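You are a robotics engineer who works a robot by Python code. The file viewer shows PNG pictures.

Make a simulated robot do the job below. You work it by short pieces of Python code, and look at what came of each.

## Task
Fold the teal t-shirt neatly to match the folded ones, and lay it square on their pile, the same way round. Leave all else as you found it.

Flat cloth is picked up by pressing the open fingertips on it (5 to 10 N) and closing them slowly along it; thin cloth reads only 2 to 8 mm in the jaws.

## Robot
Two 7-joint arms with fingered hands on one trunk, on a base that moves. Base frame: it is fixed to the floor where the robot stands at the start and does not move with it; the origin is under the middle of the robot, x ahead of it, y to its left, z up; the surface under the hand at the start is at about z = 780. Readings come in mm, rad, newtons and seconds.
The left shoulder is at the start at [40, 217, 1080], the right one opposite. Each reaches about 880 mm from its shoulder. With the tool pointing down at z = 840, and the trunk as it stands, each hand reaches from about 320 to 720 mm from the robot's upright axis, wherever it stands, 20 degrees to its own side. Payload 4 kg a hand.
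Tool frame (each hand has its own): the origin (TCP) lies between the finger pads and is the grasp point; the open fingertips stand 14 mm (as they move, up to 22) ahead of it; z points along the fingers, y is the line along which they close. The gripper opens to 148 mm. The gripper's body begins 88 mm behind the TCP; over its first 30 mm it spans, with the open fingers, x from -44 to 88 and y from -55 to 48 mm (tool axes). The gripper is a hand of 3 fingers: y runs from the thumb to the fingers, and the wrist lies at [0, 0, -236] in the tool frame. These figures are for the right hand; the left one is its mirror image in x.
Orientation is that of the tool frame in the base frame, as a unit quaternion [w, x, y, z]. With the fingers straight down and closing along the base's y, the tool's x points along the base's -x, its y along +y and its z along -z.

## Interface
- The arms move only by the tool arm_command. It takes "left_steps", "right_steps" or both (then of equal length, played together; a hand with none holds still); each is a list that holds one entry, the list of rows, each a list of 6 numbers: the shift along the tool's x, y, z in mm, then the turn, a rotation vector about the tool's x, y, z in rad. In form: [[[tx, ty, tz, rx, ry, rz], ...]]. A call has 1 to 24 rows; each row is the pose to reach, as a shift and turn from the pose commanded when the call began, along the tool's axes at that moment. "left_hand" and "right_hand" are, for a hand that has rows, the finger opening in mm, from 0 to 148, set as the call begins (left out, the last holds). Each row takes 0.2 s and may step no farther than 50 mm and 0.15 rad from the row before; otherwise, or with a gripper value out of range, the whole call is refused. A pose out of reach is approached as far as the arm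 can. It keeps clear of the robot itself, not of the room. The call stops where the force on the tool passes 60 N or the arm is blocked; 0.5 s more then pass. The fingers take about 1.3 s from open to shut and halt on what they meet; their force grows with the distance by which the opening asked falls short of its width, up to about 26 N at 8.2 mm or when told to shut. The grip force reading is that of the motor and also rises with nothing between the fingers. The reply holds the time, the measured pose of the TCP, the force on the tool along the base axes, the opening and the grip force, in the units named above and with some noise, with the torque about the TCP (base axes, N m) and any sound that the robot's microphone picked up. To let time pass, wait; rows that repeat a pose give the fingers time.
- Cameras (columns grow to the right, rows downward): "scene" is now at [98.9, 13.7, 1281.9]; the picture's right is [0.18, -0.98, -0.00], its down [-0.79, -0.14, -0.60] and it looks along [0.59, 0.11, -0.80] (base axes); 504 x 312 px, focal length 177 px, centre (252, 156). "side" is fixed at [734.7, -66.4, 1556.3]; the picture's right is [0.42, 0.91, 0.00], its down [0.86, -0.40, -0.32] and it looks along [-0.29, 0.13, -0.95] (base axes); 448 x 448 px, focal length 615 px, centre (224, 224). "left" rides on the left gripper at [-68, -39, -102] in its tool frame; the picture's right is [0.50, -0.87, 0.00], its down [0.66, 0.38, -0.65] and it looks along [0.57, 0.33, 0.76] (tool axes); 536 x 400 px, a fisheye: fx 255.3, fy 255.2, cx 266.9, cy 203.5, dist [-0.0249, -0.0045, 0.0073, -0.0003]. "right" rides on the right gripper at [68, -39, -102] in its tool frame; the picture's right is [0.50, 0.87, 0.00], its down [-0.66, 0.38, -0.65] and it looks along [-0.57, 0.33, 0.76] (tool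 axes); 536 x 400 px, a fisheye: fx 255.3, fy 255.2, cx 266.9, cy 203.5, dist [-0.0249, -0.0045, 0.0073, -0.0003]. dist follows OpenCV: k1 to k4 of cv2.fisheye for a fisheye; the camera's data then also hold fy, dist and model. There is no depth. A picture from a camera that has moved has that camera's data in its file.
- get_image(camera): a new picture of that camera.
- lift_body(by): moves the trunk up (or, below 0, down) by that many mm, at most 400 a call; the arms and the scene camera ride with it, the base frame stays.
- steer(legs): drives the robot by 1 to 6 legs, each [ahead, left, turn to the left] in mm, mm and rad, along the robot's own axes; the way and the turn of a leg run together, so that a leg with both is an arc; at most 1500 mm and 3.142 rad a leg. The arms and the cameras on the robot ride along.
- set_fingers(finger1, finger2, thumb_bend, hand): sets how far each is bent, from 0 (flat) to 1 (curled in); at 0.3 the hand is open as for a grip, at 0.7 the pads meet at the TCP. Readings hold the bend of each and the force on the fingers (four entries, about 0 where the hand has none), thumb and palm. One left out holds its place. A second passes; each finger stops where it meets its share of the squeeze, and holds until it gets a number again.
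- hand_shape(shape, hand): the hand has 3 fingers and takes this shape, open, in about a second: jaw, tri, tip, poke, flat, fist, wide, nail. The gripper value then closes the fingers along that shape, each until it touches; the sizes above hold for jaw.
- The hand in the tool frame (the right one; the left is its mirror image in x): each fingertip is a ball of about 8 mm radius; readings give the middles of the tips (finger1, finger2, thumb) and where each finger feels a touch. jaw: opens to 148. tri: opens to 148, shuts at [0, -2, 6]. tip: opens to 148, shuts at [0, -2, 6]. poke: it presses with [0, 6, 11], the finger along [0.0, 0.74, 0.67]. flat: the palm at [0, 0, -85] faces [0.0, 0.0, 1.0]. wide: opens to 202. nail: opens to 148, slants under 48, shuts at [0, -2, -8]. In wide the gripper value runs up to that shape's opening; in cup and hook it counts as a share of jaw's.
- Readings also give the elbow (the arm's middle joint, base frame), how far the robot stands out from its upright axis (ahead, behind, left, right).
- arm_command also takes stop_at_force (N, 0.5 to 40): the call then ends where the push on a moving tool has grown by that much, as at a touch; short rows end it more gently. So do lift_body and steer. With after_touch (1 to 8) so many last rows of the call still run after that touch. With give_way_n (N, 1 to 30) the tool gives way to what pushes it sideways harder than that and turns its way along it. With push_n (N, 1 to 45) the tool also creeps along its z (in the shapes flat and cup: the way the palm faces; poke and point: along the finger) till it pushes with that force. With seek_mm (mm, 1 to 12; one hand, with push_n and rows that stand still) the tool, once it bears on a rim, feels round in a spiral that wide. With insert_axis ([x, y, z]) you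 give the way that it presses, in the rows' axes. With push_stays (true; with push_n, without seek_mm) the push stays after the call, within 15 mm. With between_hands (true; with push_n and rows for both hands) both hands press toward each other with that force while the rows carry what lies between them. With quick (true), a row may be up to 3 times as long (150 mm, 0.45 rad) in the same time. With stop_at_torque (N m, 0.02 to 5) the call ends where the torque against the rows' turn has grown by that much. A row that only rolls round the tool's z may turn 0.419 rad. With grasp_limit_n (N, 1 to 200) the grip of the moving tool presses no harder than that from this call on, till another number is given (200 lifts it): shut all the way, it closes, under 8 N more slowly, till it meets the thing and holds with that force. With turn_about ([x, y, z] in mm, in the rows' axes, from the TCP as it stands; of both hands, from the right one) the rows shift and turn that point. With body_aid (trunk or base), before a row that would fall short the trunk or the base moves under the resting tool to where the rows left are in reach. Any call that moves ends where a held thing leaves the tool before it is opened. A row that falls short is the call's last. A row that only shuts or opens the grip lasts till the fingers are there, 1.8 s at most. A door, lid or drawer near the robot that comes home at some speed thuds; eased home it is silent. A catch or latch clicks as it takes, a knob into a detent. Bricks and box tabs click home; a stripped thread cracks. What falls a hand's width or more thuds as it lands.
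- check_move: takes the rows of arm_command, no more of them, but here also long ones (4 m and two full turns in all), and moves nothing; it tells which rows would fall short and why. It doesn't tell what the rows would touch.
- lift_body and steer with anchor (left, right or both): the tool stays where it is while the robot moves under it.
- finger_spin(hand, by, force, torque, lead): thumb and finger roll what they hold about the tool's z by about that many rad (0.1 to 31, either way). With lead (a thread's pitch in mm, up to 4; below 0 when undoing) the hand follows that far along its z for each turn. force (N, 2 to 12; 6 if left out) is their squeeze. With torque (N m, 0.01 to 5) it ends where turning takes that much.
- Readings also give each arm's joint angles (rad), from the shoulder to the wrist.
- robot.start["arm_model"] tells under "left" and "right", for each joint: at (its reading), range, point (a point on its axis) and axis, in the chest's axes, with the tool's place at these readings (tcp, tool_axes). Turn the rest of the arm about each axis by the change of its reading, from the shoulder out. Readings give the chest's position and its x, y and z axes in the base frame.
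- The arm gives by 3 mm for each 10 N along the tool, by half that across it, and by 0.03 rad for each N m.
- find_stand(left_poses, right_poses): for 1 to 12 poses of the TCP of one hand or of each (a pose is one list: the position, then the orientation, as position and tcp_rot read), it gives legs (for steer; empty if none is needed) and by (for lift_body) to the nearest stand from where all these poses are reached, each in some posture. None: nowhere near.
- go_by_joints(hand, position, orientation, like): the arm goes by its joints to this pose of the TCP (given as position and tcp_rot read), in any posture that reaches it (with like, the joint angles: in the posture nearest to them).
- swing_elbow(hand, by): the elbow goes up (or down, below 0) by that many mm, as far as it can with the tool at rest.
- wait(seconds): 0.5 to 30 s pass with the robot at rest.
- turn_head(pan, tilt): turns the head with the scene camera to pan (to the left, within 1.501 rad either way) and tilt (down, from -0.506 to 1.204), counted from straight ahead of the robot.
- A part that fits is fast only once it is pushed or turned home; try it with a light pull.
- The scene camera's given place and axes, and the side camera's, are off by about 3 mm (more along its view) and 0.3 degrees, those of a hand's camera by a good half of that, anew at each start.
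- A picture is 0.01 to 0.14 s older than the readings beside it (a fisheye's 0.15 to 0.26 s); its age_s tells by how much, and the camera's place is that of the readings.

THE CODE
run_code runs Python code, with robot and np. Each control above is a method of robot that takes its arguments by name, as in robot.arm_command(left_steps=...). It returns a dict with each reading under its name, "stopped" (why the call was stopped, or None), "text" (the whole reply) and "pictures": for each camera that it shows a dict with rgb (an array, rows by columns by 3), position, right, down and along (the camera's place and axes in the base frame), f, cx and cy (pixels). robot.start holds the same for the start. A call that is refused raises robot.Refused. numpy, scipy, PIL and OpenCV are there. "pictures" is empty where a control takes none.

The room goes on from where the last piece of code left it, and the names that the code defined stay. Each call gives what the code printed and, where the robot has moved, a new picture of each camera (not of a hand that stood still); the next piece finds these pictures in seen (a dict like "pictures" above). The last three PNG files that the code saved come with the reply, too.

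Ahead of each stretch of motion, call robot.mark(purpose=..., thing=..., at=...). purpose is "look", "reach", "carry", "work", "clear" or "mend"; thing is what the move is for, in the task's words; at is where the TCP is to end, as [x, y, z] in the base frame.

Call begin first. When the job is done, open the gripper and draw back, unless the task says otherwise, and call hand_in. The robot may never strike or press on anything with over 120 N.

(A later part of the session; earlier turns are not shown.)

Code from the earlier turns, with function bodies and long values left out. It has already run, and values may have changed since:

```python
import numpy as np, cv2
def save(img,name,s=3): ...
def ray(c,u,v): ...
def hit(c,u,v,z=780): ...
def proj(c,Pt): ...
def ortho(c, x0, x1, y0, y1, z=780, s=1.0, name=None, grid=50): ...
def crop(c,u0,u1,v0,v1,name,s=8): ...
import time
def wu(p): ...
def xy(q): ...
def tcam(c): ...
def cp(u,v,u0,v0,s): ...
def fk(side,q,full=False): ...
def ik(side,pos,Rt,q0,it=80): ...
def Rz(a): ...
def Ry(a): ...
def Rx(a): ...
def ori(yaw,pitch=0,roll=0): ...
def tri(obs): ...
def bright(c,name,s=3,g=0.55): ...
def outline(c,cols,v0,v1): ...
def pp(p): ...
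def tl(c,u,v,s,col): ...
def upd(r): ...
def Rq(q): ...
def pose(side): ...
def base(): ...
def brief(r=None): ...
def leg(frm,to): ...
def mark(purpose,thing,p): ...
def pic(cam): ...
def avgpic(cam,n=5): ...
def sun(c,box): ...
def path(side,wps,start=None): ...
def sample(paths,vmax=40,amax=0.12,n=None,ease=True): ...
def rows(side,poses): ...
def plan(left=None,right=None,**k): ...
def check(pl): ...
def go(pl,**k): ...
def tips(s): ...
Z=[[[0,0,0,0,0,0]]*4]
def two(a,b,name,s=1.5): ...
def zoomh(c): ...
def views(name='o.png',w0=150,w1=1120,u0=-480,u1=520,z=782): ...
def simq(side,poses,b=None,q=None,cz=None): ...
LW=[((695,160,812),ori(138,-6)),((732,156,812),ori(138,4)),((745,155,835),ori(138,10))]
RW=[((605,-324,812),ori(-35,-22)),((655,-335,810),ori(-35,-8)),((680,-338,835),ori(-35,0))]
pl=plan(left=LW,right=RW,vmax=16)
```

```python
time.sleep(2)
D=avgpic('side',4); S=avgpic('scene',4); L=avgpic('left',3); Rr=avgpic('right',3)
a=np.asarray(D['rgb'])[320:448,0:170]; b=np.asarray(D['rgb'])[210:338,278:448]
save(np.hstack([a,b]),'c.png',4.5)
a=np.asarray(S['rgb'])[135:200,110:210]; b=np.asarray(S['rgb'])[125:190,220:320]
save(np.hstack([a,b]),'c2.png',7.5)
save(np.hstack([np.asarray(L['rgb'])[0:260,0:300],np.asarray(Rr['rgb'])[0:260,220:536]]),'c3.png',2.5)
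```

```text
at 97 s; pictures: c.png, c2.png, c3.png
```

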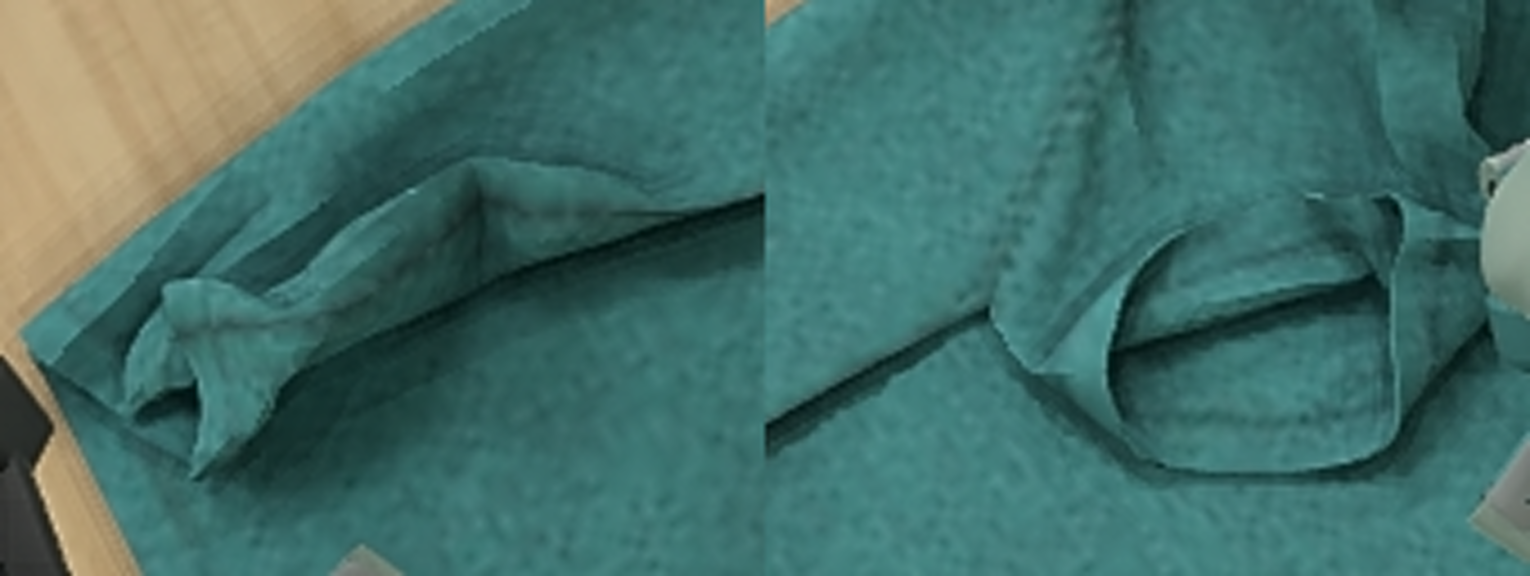

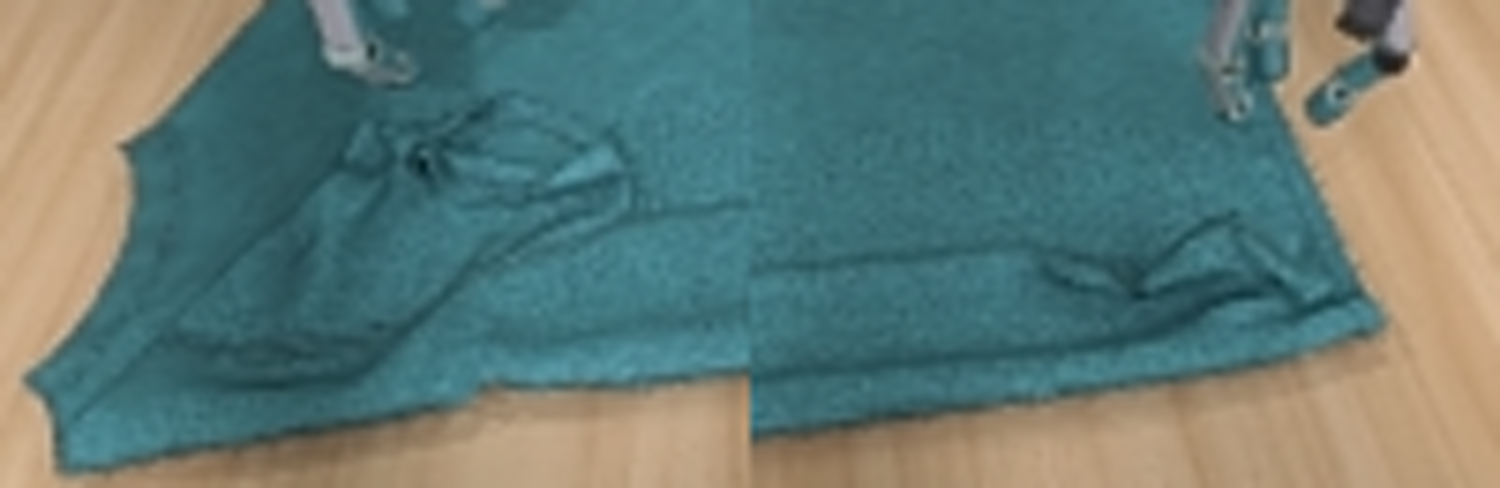

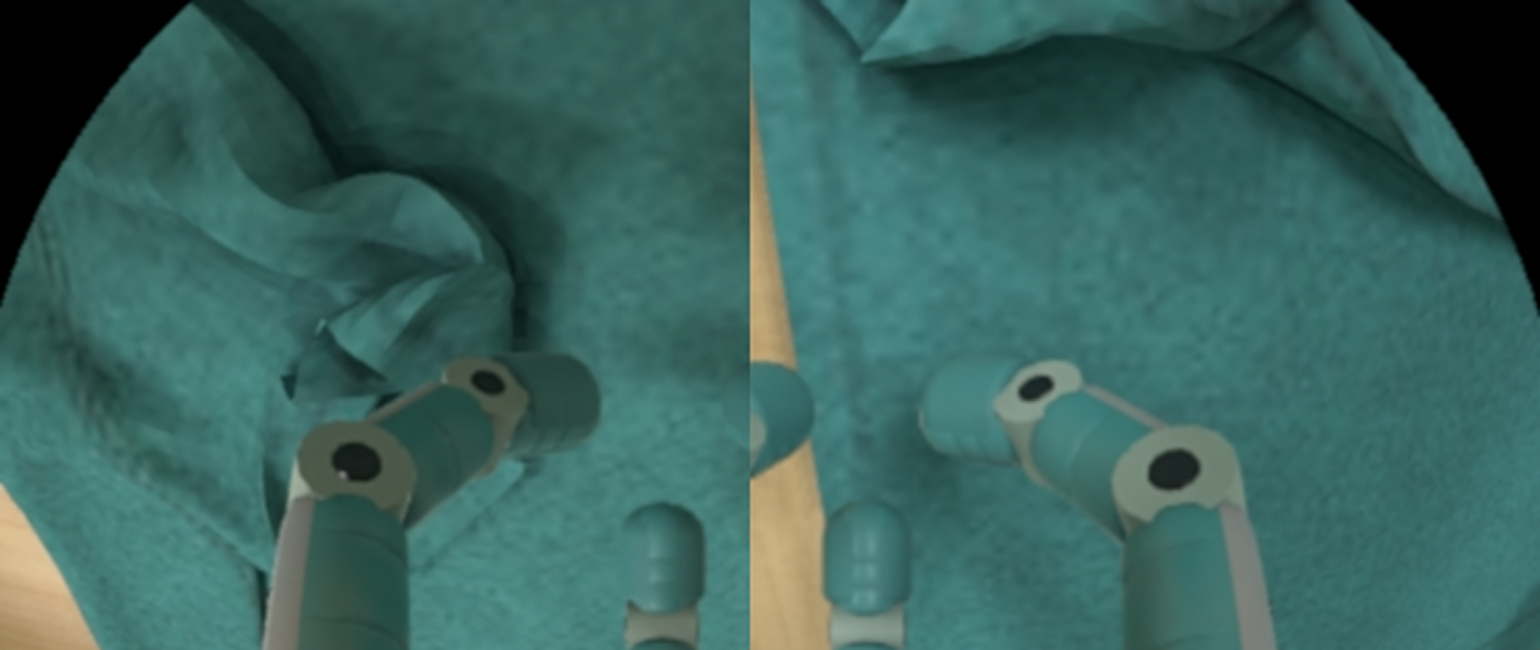

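```python
def T(obs):
    X,res=tri(obs); return wu(X).round(0),[list(r) for r in res]
for sp in ((1228,213),(1235,230),(1272,258),(1305,298)):
    for dp in ((172,325),(165,290),(197,478)):
        print(sp,dp,T([(D,*cp(*dp,0,320,4.5)),(S,*cp(sp[0]-750,sp[1],220,125,7.5))]))
print('vertex',T([(D,*cp(197,478,0,320,4.5)),(Rr,*cp(862-750,62,220,0,2.5))]))
print('sleeve')
for dp in ((1478,238),(1400,198),(1310,196),(1392,435)):
    for lp in ((288,380),(322,325),(485,265),(385,172)):
        print(dp,lp,T([(D,*cp(dp[0]-765,dp[1],278,210,4.5)),(L,*cp(*lp,0,0,2.5))]))
def enh(im):
    g=np.asarray(im,float)[...,1]; lo,hi=np.percentile(g,[1,99]); return np.clip((g-lo)/(hi-lo)*255,0,255).astype(np.uint8)
save(enh(np.asarray(L['rgb'])[20:260,20:280]),'c3.png',4)
save(enh(np.asarray(S['rgb'])[138:180,140:200]),'c2.png',18)
save(enh(np.asarray(D['rgb'])[220:330,330:448]),'c.png',9)
```

```text
(1228, 213) (172, 325) (array([ 579., -294.,  855.]), [[np.float64(16.0), np.float64(-6.2)], [np.float64(5.0), np.float64(-0.8)]])
(1228, 213) (165, 290) (array([ 572., -291.,  862.]), [[np.float64(15.6), np.float64(-6.0)], [np.float64(5.0), np.float64(-0.8)]])
(1228, 213) (197, 478) (array([ 610., -309.,  824.]), [[np.float64(17.8), np.float64(-7.4)], [np.float64(5.4), np.float64(-0.9)]])
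(1235, 230) (172, 325) (array([ 577., -297.,  845.]), [[np.float64(14.9), np.float64(-5.7)], [np.float64(4.7), np.float64(-0.7)]])
(1235, 230) (165, 290) (array([ 570., -294.,  853.]), [[np.float64(14.6), np.float64(-5.5)], [np.float64(4.6), np.float64(-0.7)]])
(1235, 230) (197, 478) (array([ 608., -313.,  812.]), [[np.float64(16.7), np.float64(-6.9)], [np.float64(5.1), np.float64(-0.8)]])
(1272, 258) (172, 325) (array([ 572., -309.,  827.]), [[np.float64(8.0), np.float64(-2.8)], [np.float64(2.5), np.float64(-0.3)]])
(1272, 258) (165, 290) (array([ 565., -305.,  835.]), [[np.float64(7.7), np.float64(-2.7)], [np.float64(2.5), np.float64(-0.3)]])
(1272, 258) (197, 478) (array([ 603., -326.,  792.]), [[np.float64(9.6), np.float64(-3.6)], [np.float64(2.9), np.float64(-0.4)]])
(1305, 298) (172, 325) (array([ 565., -321.,  802.]), [[np.float64(2.2), np.float64(-0.7)], [np.float64(0.7), np.float64(-0.1)]])
(1305, 298) (165, 290) (array([ 558., -317.,  810.]), [[np.float64(2.0), np.float64(-0.7)], [np.float64(0.6), np.float64(-0.1)]])
(1305, 298) (197, 478) (array([ 597., -340.,  763.]), [[np.float64(3.5), np.float64(-1.3)], [np.float64(1.1), np.float64(-0.1)]])
vertex (array([ 602., -334.,  803.]), [[np.float64(0.1), np.float64(-1.0)], [np.float64(-1.2), np.float64(1.8)]])
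sleeve
(1478, 238) (288, 380) (array([680., 164., 836.]), [[np.float64(-3.7), np.float64(-10.6)], [np.float64(27.6), np.float64(7.2)]])
(1478, 238) (322, 325) (array([681., 169., 823.]), [[np.float64(-3.5), np.float64(-9.0)], [np.float64(22.6), np.float64(6.0)]])
(1478, 238) (485, 265) (array([695., 177., 798.]), [[np.float64(1.9), np.float64(2.4)], [np.float64(-6.6), np.float64(-0.8)]])
(1478, 238) (385, 172) (array([680., 189., 778.]), [[np.float64(-3.2), np.float64(-7.7)], [np.float64(16.4), np.float64(5.0)]])
(1400, 198) (288, 380) (array([667., 157., 823.]), [[np.float64(-1.5), np.float64(-4.0)], [np.float64(9.3), np.float64(2.2)]])
(1400, 198) (322, 325) (array([668., 162., 808.]), [[np.float64(-0.9), np.float64(-2.3)], [np.float64(5.2), np.float64(1.2)]])
(1400, 198) (485, 265) (array([684., 171., 786.]), [[np.float64(7.5), np.float64(8.9)], [np.float64(-23.8), np.float64(-1.6)]])
(1400, 198) (385, 172) (array([666., 184., 755.]), [[np.float64(-0.4), np.float64(-0.9)], [np.float64(1.8), np.float64(0.4)]])
(1310, 196) (288, 380) (array([655., 143., 802.]), [[np.float64(-0.3), np.float64(-0.9)], [np.float64(1.8), np.float64(0.4)]])
(1310, 196) (322, 325) (array([656., 150., 784.]), [[np.float64(0.4), np.float64(1.1)], [np.float64(-2.1), np.float64(-0.5)]])
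(1310, 196) (485, 265) (array([676., 161., 762.]), [[np.float64(11.4), np.float64(13.2)], [np.float64(-31.7), np.float64(-1.1)]])
(1310, 196) (385, 172) (array([653., 175., 718.]), [[np.float64(1.2), np.float64(2.6)], [np.float64(-4.4), np.float64(-1.1)]])
(1392, 435) (288, 380) (array([689., 134., 800.]), [[np.float64(-8.4), np.float64(-28.1)], [np.float64(52.6), np.float64(17.9)]])
(1392, 435) (322, 325) (array([690., 140., 780.]), [[np.float64(-8.5), np.float64(-25.8)], [np.float64(46.0), np.float64(16.1)]])
(1392, 435) (485, 265) (array([711., 149., 726.]), [[np.float64(-5.6), np.float64(-7.8)], [np.float64(14.3), np.float64(2.5)]])
(1392, 435) (385, 172) (array([690., 164., 715.]), [[np.float64(-7.8), np.float64(-24.2)], [np.float64(35.8), np.float64(15.2)]])
at 97 s; pictures: c3.png, c2.png, c.png
```

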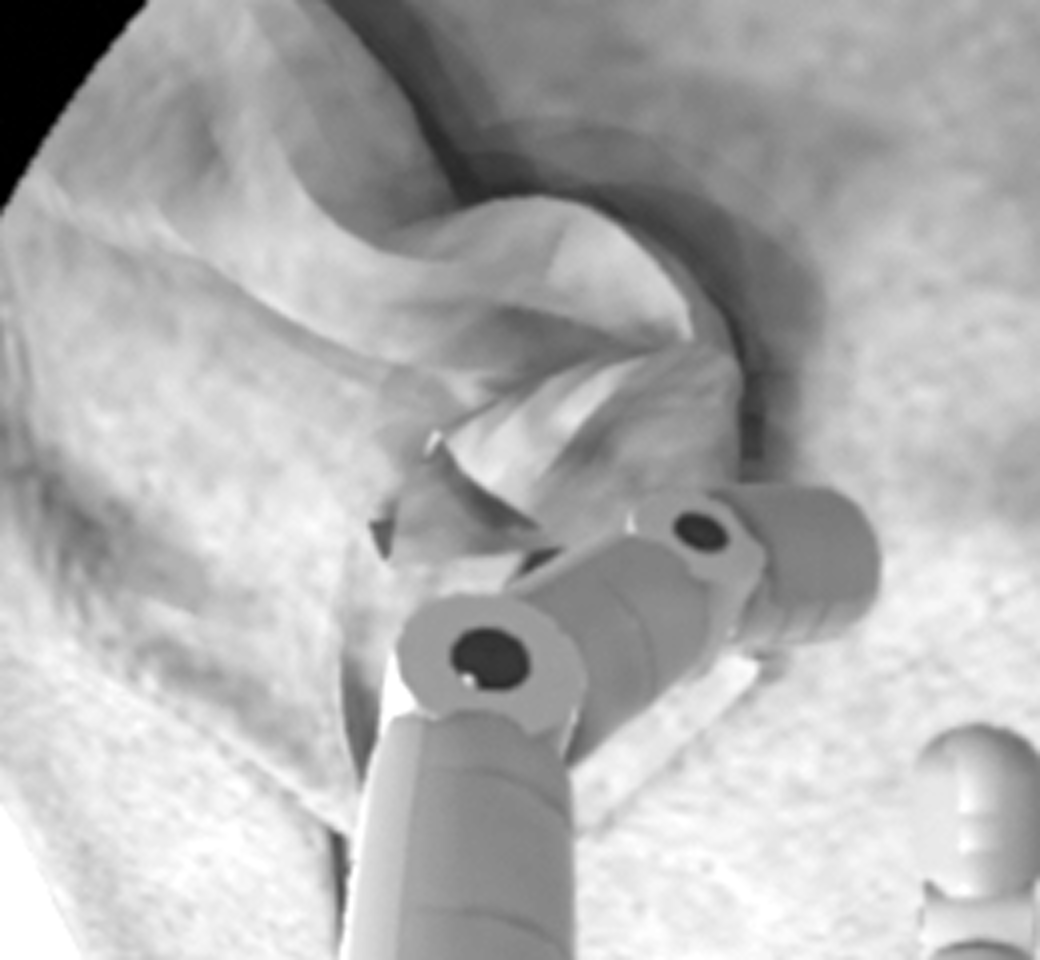

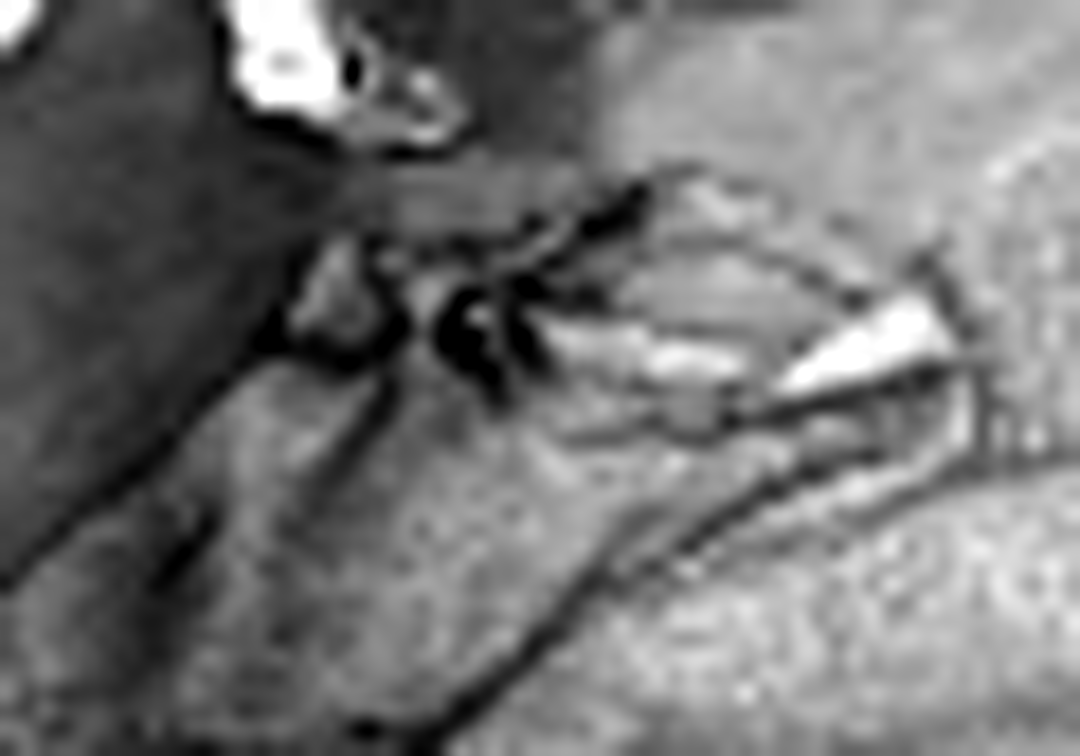

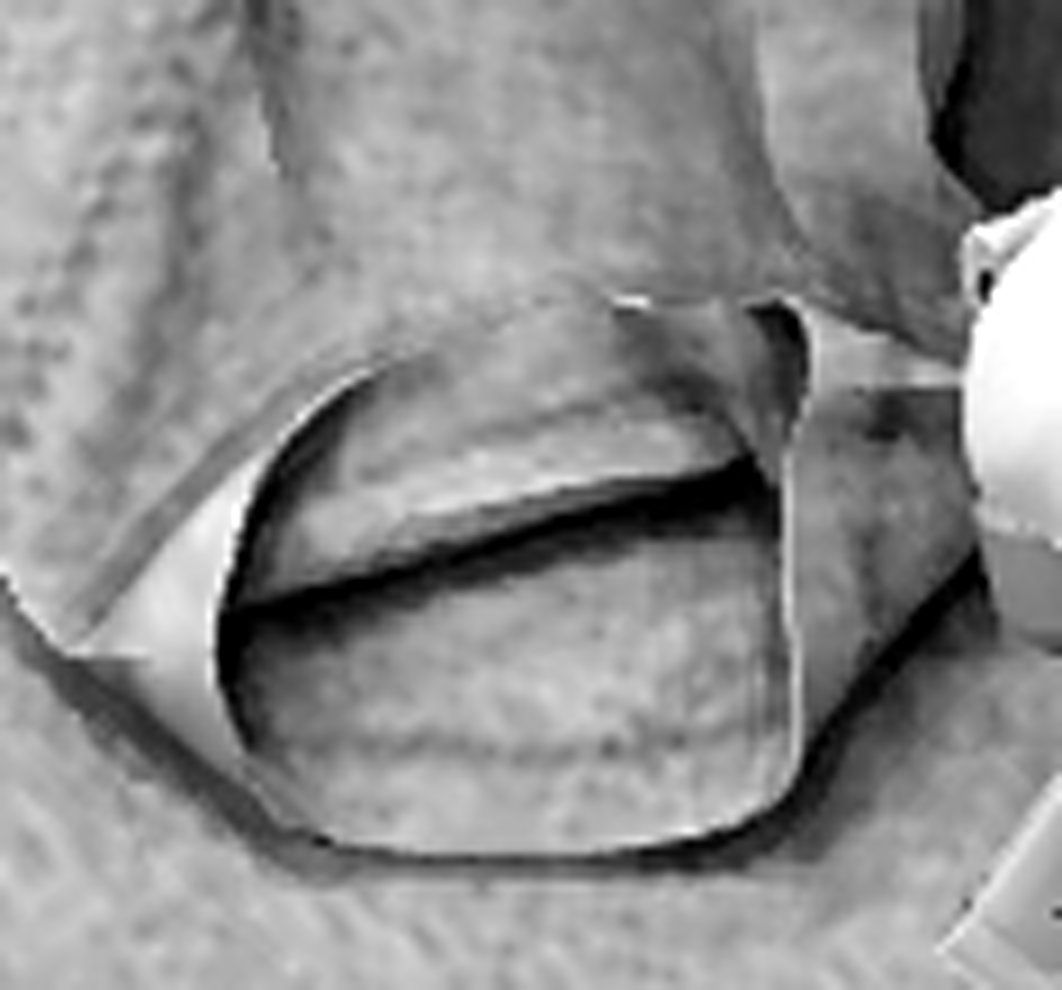

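```python
mark('mend','teal t-shirt (curled sleeve tip and hem corner)',[669,160,809])
LW=[((700,158,848),ori(138,3)),((672,160,840),ori(138,0)),((669,160,809),ori(138,0))]
RW=[((620,-328,850),ori(-30,0)),((574,-320,841),ori(-30,0)),((570,-320,810),ori(-30,0))]
pl=plan(left=LW,right=RW,vmax=25); r=go(pl,left_hand=40,right_hand=40)
print(tips('left').round(0),tips('right').round(0))
L1=pic('left');R1=pic('right')
save(np.hstack([zoomh(L1),zoomh(R1)]),'g.png',3)
```

```text
t 100.2 stopped None base [ 5.3597e+01 -9.0547e+01  2.0000e-03] chest z 1083.5
  left [670.  160.3 808.7] zax [-0.  0. -1.] F [0.4, 0.0, 0.3] w 40.2 g 0.1 ff [0.0, 0.1, 0.1, 0.1, 0.0, 0.0] q [ 1.52  0.54 -1.59  1.14 -2.17  1.83  0.86]
  right [ 570.2 -321.2  809.8] zax [-0. -0. -1.] F [-0.4, -0.5, 0.7] w 39.0 g 0.1 ff [0.0, 0.0, 0.1, 0.0, 0.0, 0.0] q [ 1.68  0.72 -1.86  1.7  -2.    1.61  2.58]
  >> ["left joints allow a turn about the tool's z of: [3.84, -2.443]", "right joints allow a turn about the tool's z of: [0.873, -5.585]"]
[[643. 166. 803.]
 [679. 133. 803.]
 [688. 181. 803.]] [[ 557. -297.  804.]
 [ 598. -321.  804.]
 [ 556. -346.  804.]]
at 100 s; pictures: scene, right, left, side, g.png
```

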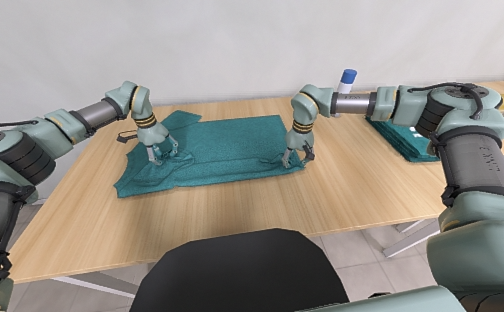

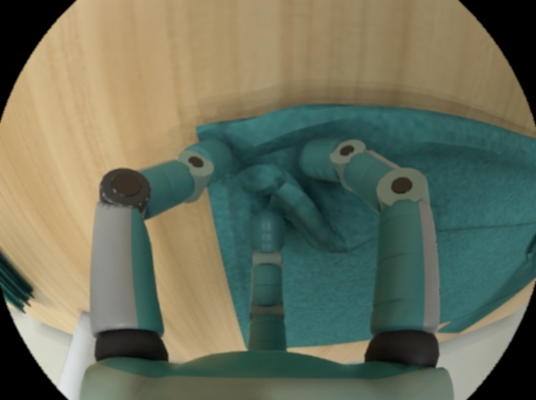

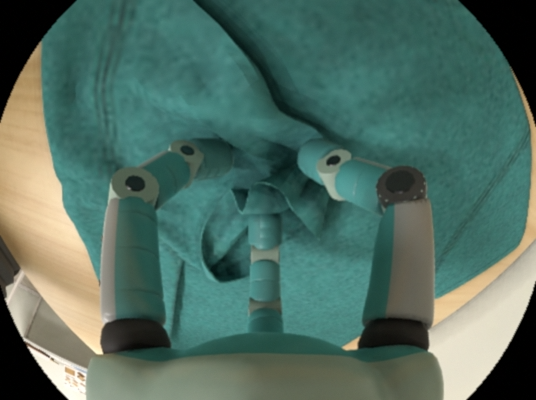

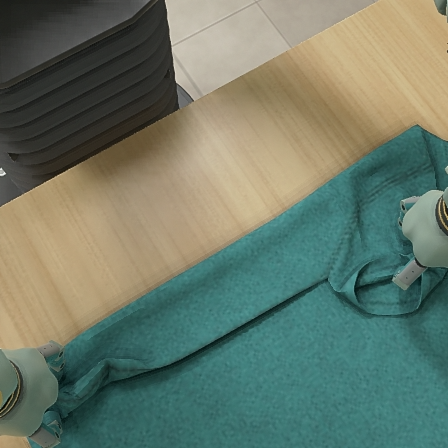

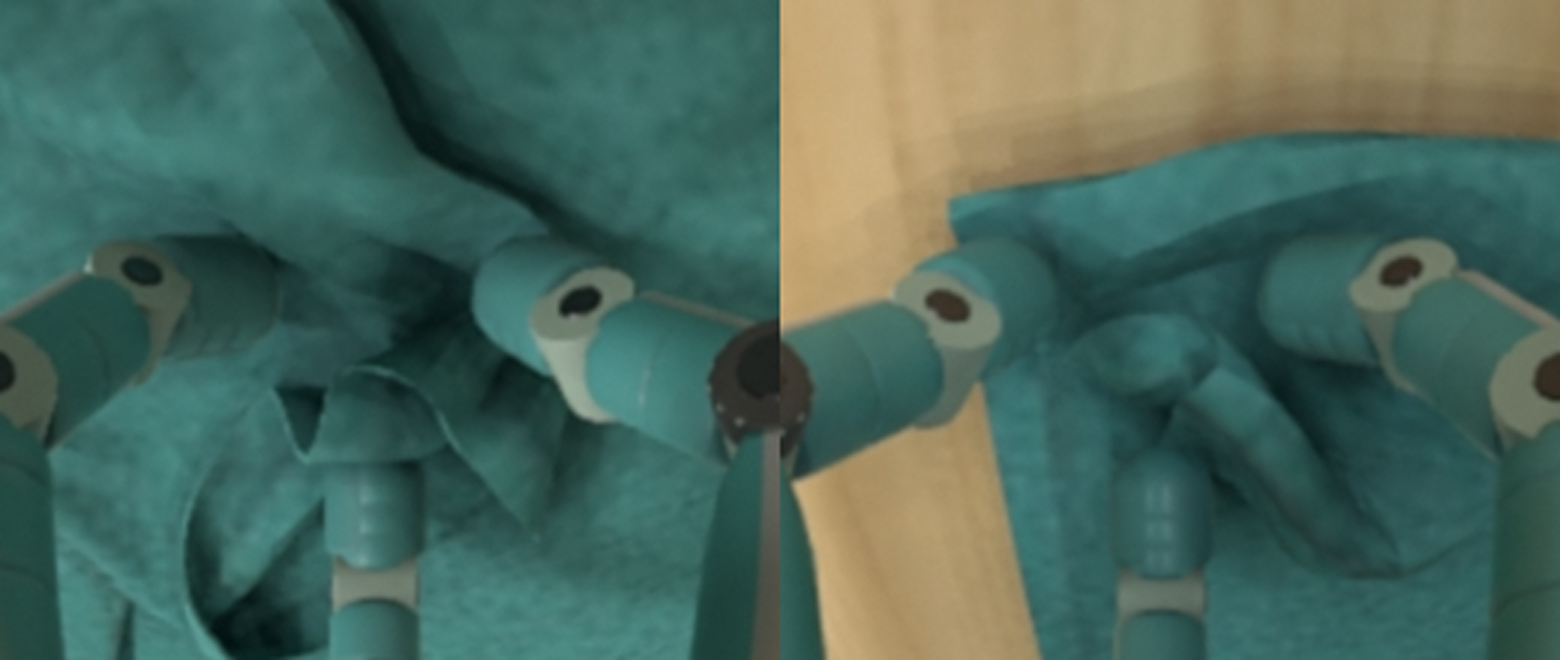

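```python
r=upd(robot.arm_command(left_steps=[[[0]*6]*2],right_steps=[[[0]*6]*2],left_hand=0,right_hand=0,grasp_limit_n=14)); brief()
L1=pic('left');R1=pic('right')
LW=[((700,161,822),ori(138,0)),((728,161,812),ori(138,2))]
RW=[((595,-332,820),ori(-30,-12)),((618,-346,810),ori(-30,-18))]
pl=plan(left=LW,right=RW,vmax=14); r=go(pl)
L2=pic('left');R2=pic('right')
save(np.vstack([np.hstack([zoomh(L1),zoomh(R1)]),np.hstack([zoomh(L2),zoomh(R2)])]),'g.png',2.2)
S,D=views(w0=350)
```

```text
t 101.3 stopped None base [ 5.3597e+01 -9.0547e+01  2.0000e-03] chest z 1083.2
  left [670.6 161.8 808.8] zax [-0.  0. -1.] F [0.5, -0.6, -0.1] w 16.2 g 0.1 ff [0.0, 0.1, 0.0, 0.0, 0.0, 0.0] q [ 1.52  0.54 -1.59  1.14 -2.17  1.83  0.85]
  right [ 570.5 -321.3  809.6] zax [-0. -0. -1.] F [0.4, 0.2, 0.2] w 11.6 g 0.1 ff [0.0, 0.0, 0.1, 0.0, 0.0, 0.0] q [ 1.68  0.72 -1.86  1.7  -2.    1.61  2.58]
  >> ["left joints allow a turn about the tool's z of: [3.84, -2.443]", "right joints allow a turn about the tool's z of: [0.873, -5.585]"]
t 105.4 stopped None base [ 5.3597e+01 -9.0547e+01  2.0000e-03] chest z 1082.6
  left [727.3 160.8 812.6] zax [ 0.04 -0.   -1.  ] F [-0.5, -0.1, 0.7] w 0.0 g 14.2 ff [0.1, 0.1, 0.1, 0.0, 0.0, 0.1] q [ 1.53  0.37 -1.6   0.74 -2.13  1.78  0.65]
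  right [ 619.9 -343.7  810.7] zax [-0.3  -0.   -0.95] F [-0.2, -0.2, -0.3] w 0.0 g 14.4 ff [0.1, 0.0, 0.0, 0.1, 0.1, 0.0] q [ 1.66  0.46 -1.99  1.   -1.77  1.92  1.93]
  >> ["left joints allow a turn about the tool's z of: [3.665, -2.443]", "right joints allow a turn about the tool's z of: [1.047, -4.887]"]
at 108 s; pictures: scene, right, left, side, g.png, o.png, side_o.png
```

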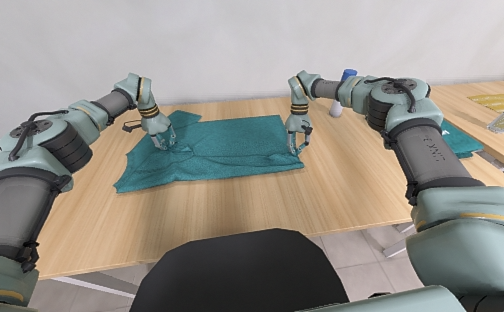

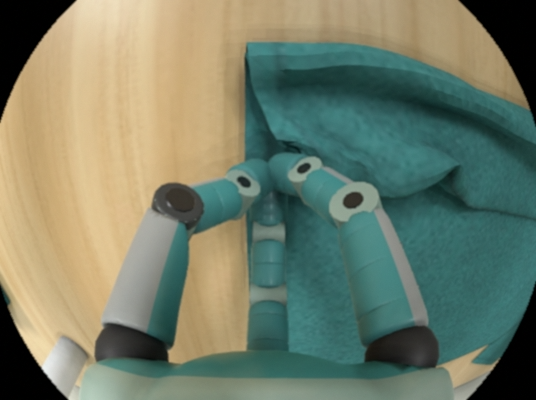

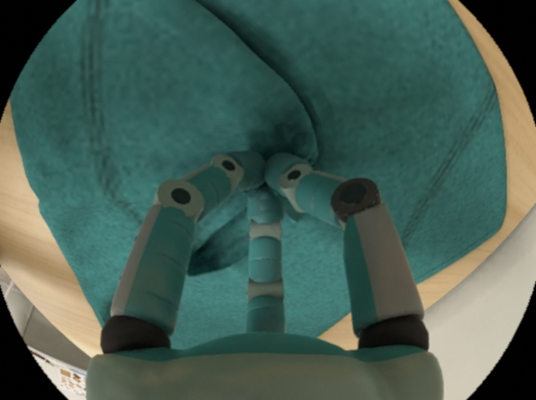

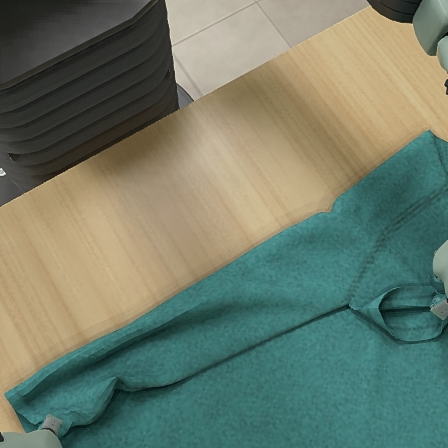

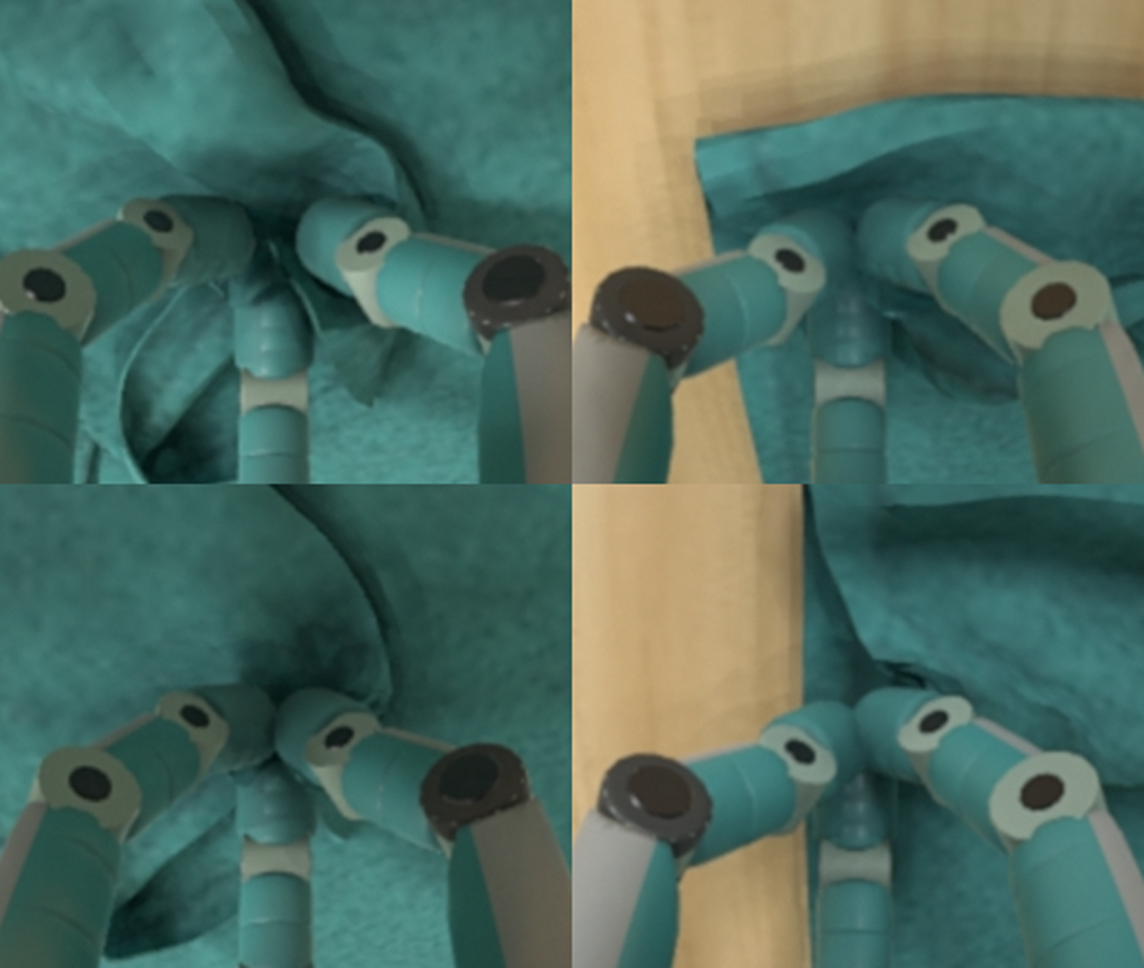

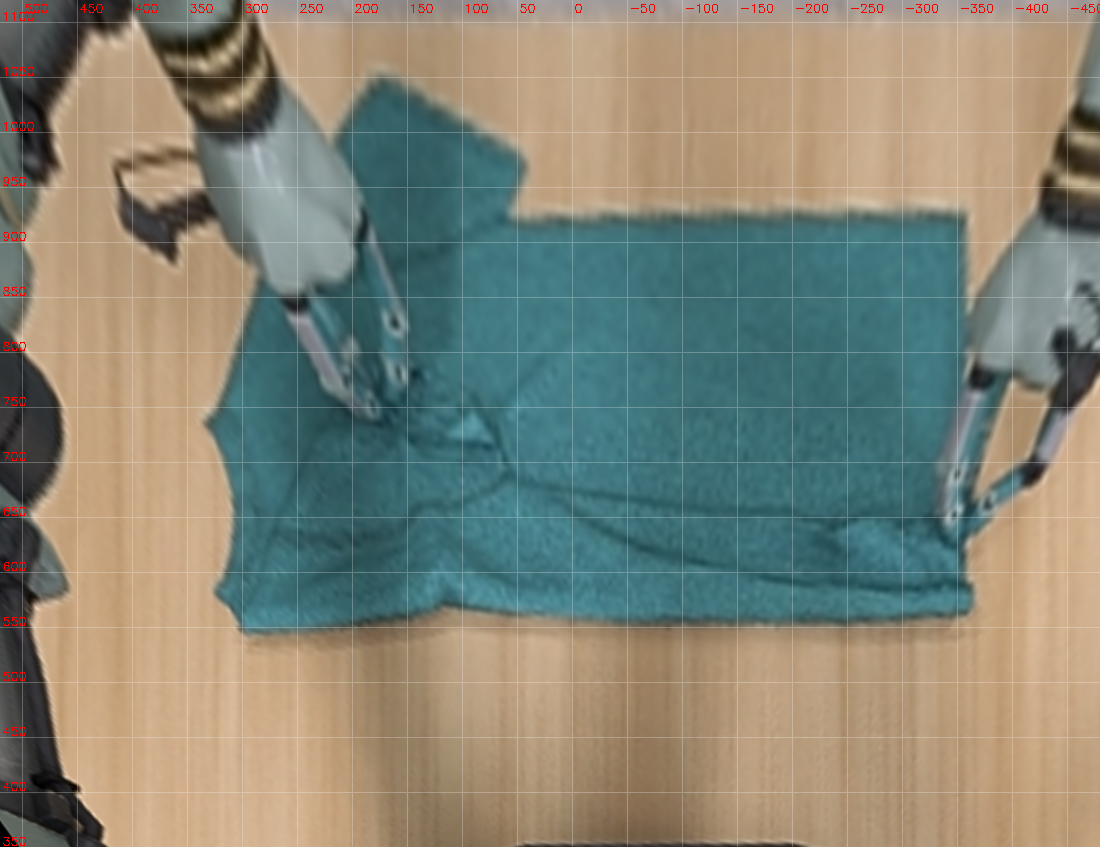

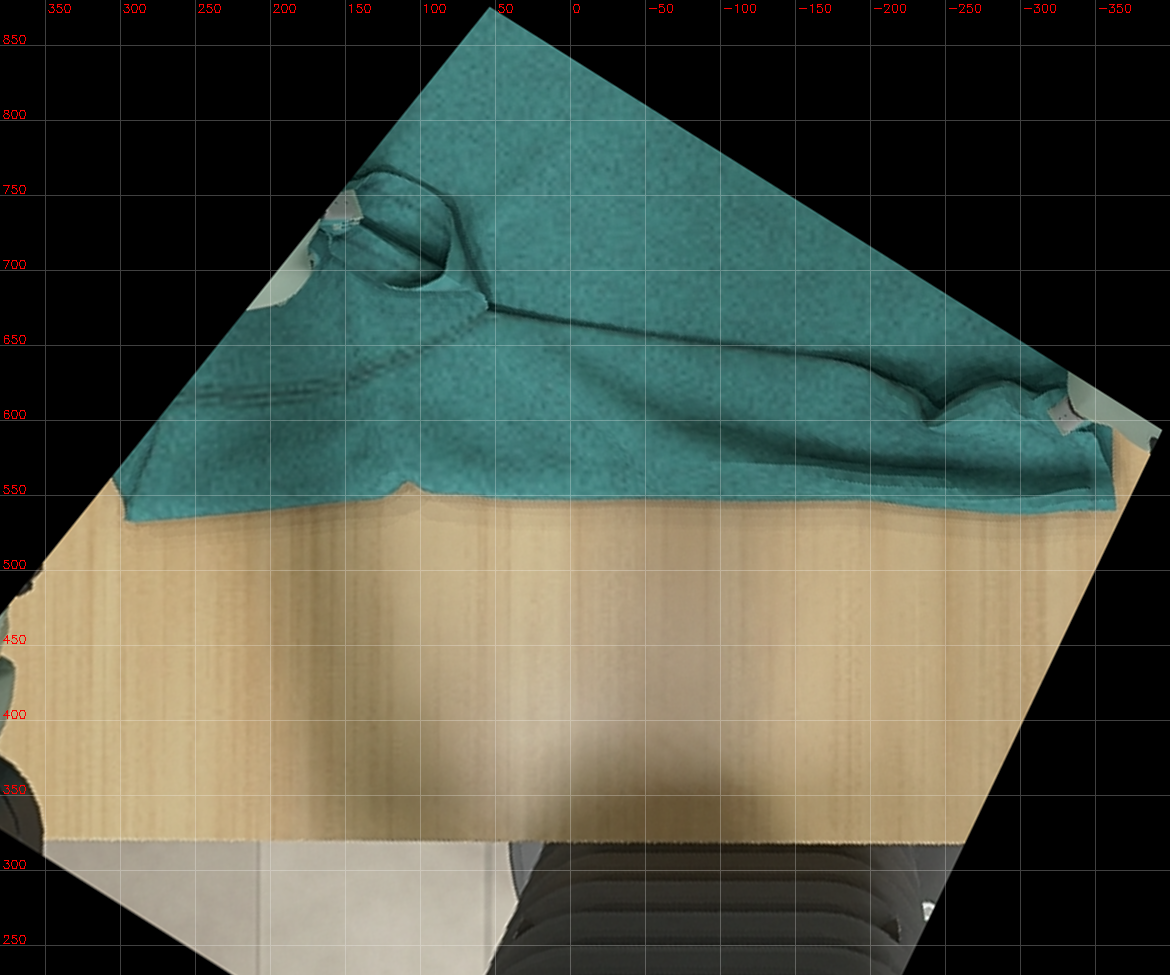

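```python
mark('clear','teal t-shirt (near flap)',[740,185,845])
LW=[((742,163,811),ori(138,6)),((755,170,822),ori(138,11)),((735,190,850),ori(138,8))]
RW=[((632,-350,808),ori(-28,-10)),((648,-356,818),ori(-24,-4)),((635,-352,848),ori(-20,0))]
pl=plan(left=LW,right=RW,vmax=12)
for s in pl: pl[s]=[pose(s)]*2+pl[s]
r=go(pl,left_hand=24,right_hand=24)
S,D=views(w0=350)
```

```text
t 112.5 stopped None base [ 5.3597e+01 -9.0547e+01  2.0000e-03] chest z 1082.6
  left [735.7 187.3 850.3] zax [ 0.14  0.   -0.99] F [-0.5, 0.2, -0.2] w 23.3 g 0.1 ff [0.0, 0.0, 0.0, 0.1, 0.0, 0.0] q [ 1.58  0.48 -1.58  0.88 -2.15  1.74  0.71]
  right [ 633.4 -352.2  848.7] zax [-0. -0. -1.] F [-0.4, -0.1, 0.0] w 24.0 g 0.2 ff [0.0, 0.0, 0.1, 0.0, 0.0, 0.1] q [ 1.75  0.65 -1.89  1.38 -1.89  1.67  2.1 ]
  >> ["left joints allow a turn about the tool's z of: [3.665, -2.443]", "right joints allow a turn about the tool's z of: [0.873, -5.061]"]
at 113 s; pictures: scene, right, left, side, o.png, side_o.png
```

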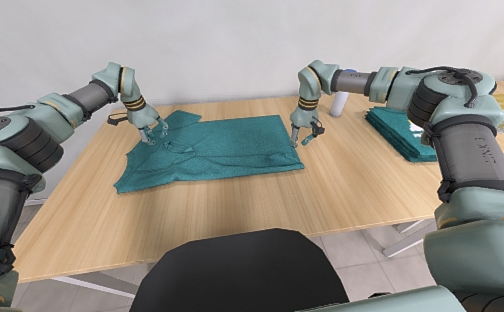

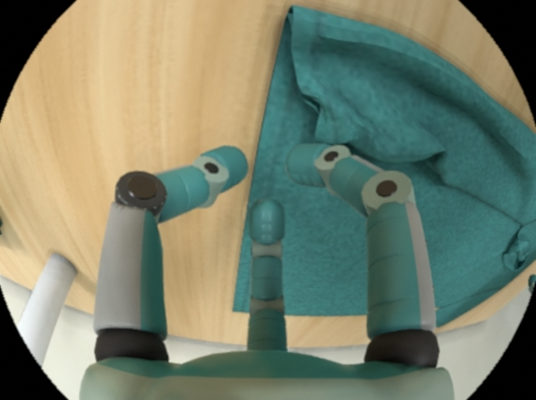

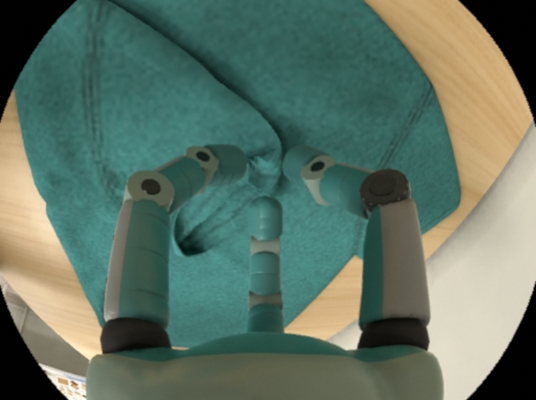

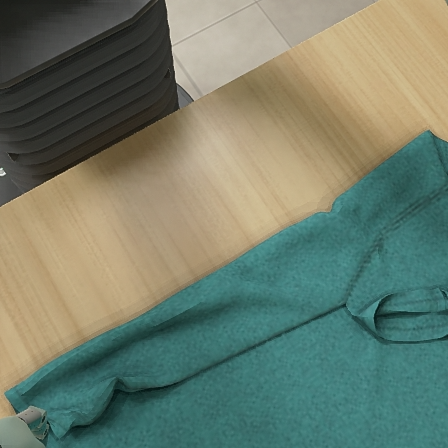

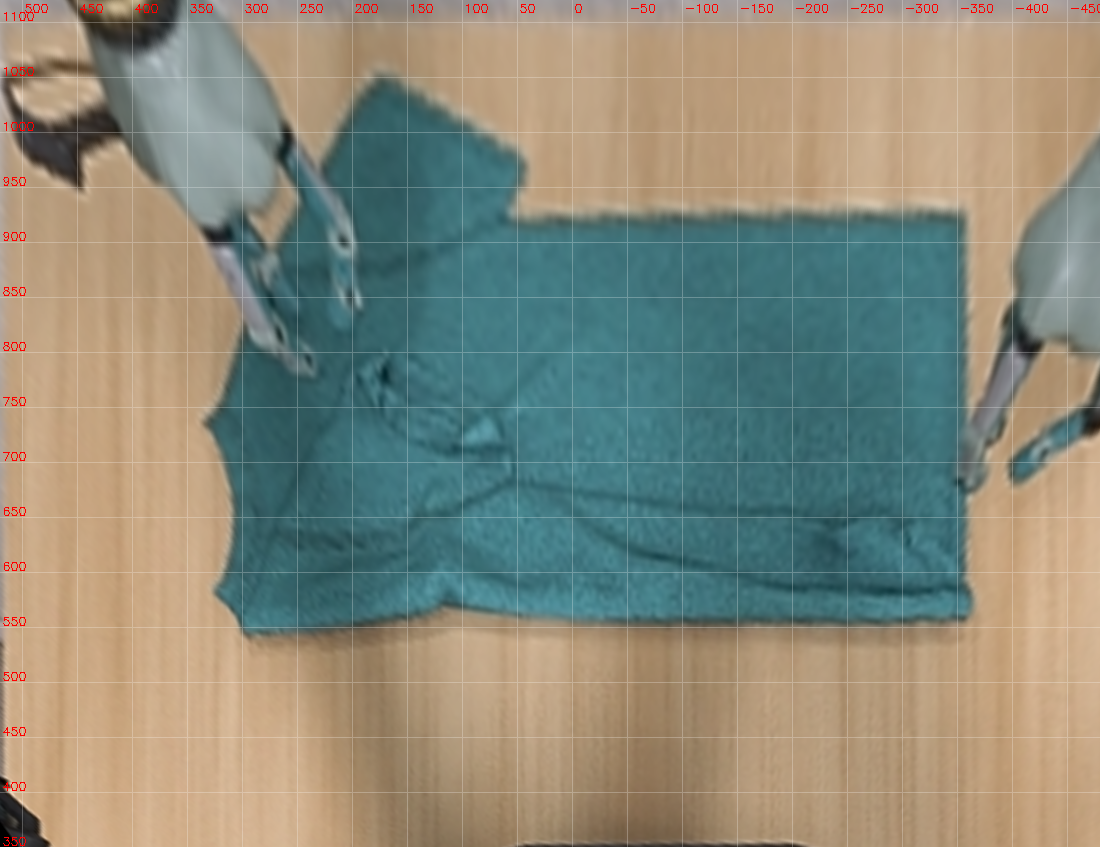

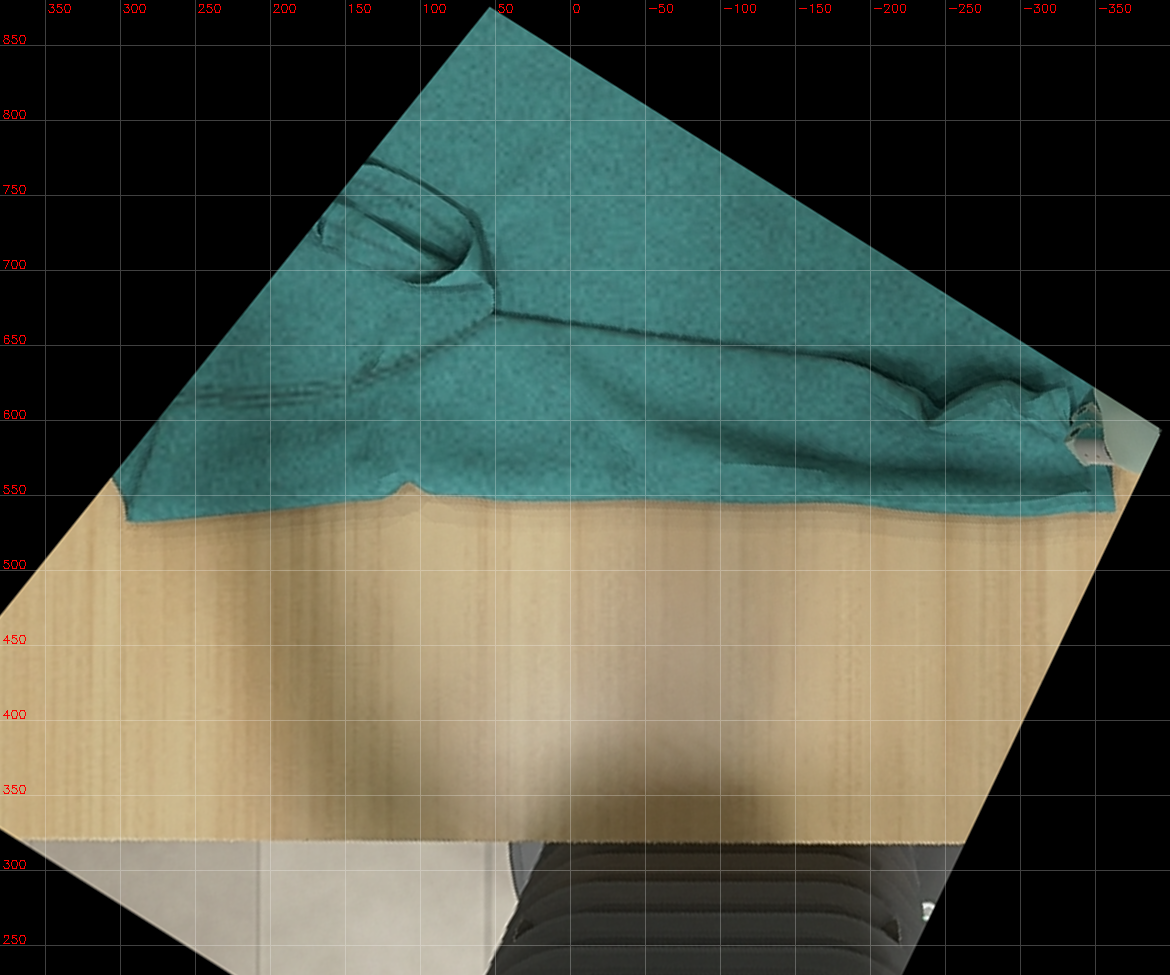

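```python
mark('reach','teal t-shirt (both ends of the near fold)',[556,276,800])
LW=[((630,245,852),ori(122,3)),((562,274,835),ori(104,0)),((556,276,808),ori(102,0))]
RW=[((595,-345,852),ori(15,0)),((564,-340,835),ori(43,0)),((562,-340,808),ori(45,0))]
pl=plan(left=LW,right=RW,vmax=35,amax=0.13); r=go(pl,left_hand=14,right_hand=14)
r=upd(robot.arm_command(left_steps=Z,right_steps=Z,push_n=4)); brief()
print(tips('left').round(0),tips('right').round(0))
S,D=views(w0=350)
```

```text
t 116.2 stopped None base [ 5.3597e+01 -9.0547e+01  2.0000e-03] chest z 1082.6
  left [554.6 278.4 807.5] zax [-0. -0. -1.] F [0.9, 0.5, 0.8] w 13.3 g 0.0 ff [0.0, 0.0, 0.0, 0.0, 0.0, 0.0] q [ 1.57  1.   -1.69  1.65 -2.11  1.74  0.31]
  right [ 560.6 -339.5  806.6] zax [-0. -0. -1.] F [0.6, 0.6, 0.3] w 13.6 g 0.0 ff [0.1, 0.0, 0.0, 0.0, 0.0, 0.0] q [ 1.76  0.76 -1.99  1.73 -1.91  1.5   1.28]
  >> ["left joints allow a turn about the tool's z of: [3.316, -3.142]", "right joints allow a turn about the tool's z of: [2.269, -4.189]"]
t 117.7 stopped None base [ 5.3597e+01 -9.0547e+01  2.0000e-03] chest z 1082.6
  left [555.2 278.  802.4] zax [-0. -0. -1.] F [0.2, -0.5, 0.6] w 13.4 g 0.0 ff [0.0, 0.0, 0.0, 0.0, 0.0, 0.0] q [ 1.56  1.   -1.69  1.64 -2.11  1.73  0.32]
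  right [ 561.6 -340.7  800.3] zax [-0.01 -0.   -1.  ] F [-0.1, 1.2, 2.1] w 14.2 g 0.0 ff [0.0, 0.1, 0.0, 0.0, 0.0, 0.0] q [ 1.75  0.75 -1.99  1.73 -1.92  1.49  1.29]
  >> ["left joints allow a turn about the tool's z of: [3.316, -3.142]", "right joints allow a turn about the tool's z of: [2.269, -4.189]"]
[[545. 289. 797.]
 [551. 264. 797.]
 [570. 281. 797.]] [[ 548. -344.  795.]
 [ 566. -326.  795.]
 [ 572. -352.  795.]]
at 118 s; pictures: scene, right, left, side, o.png, side_o.png
```

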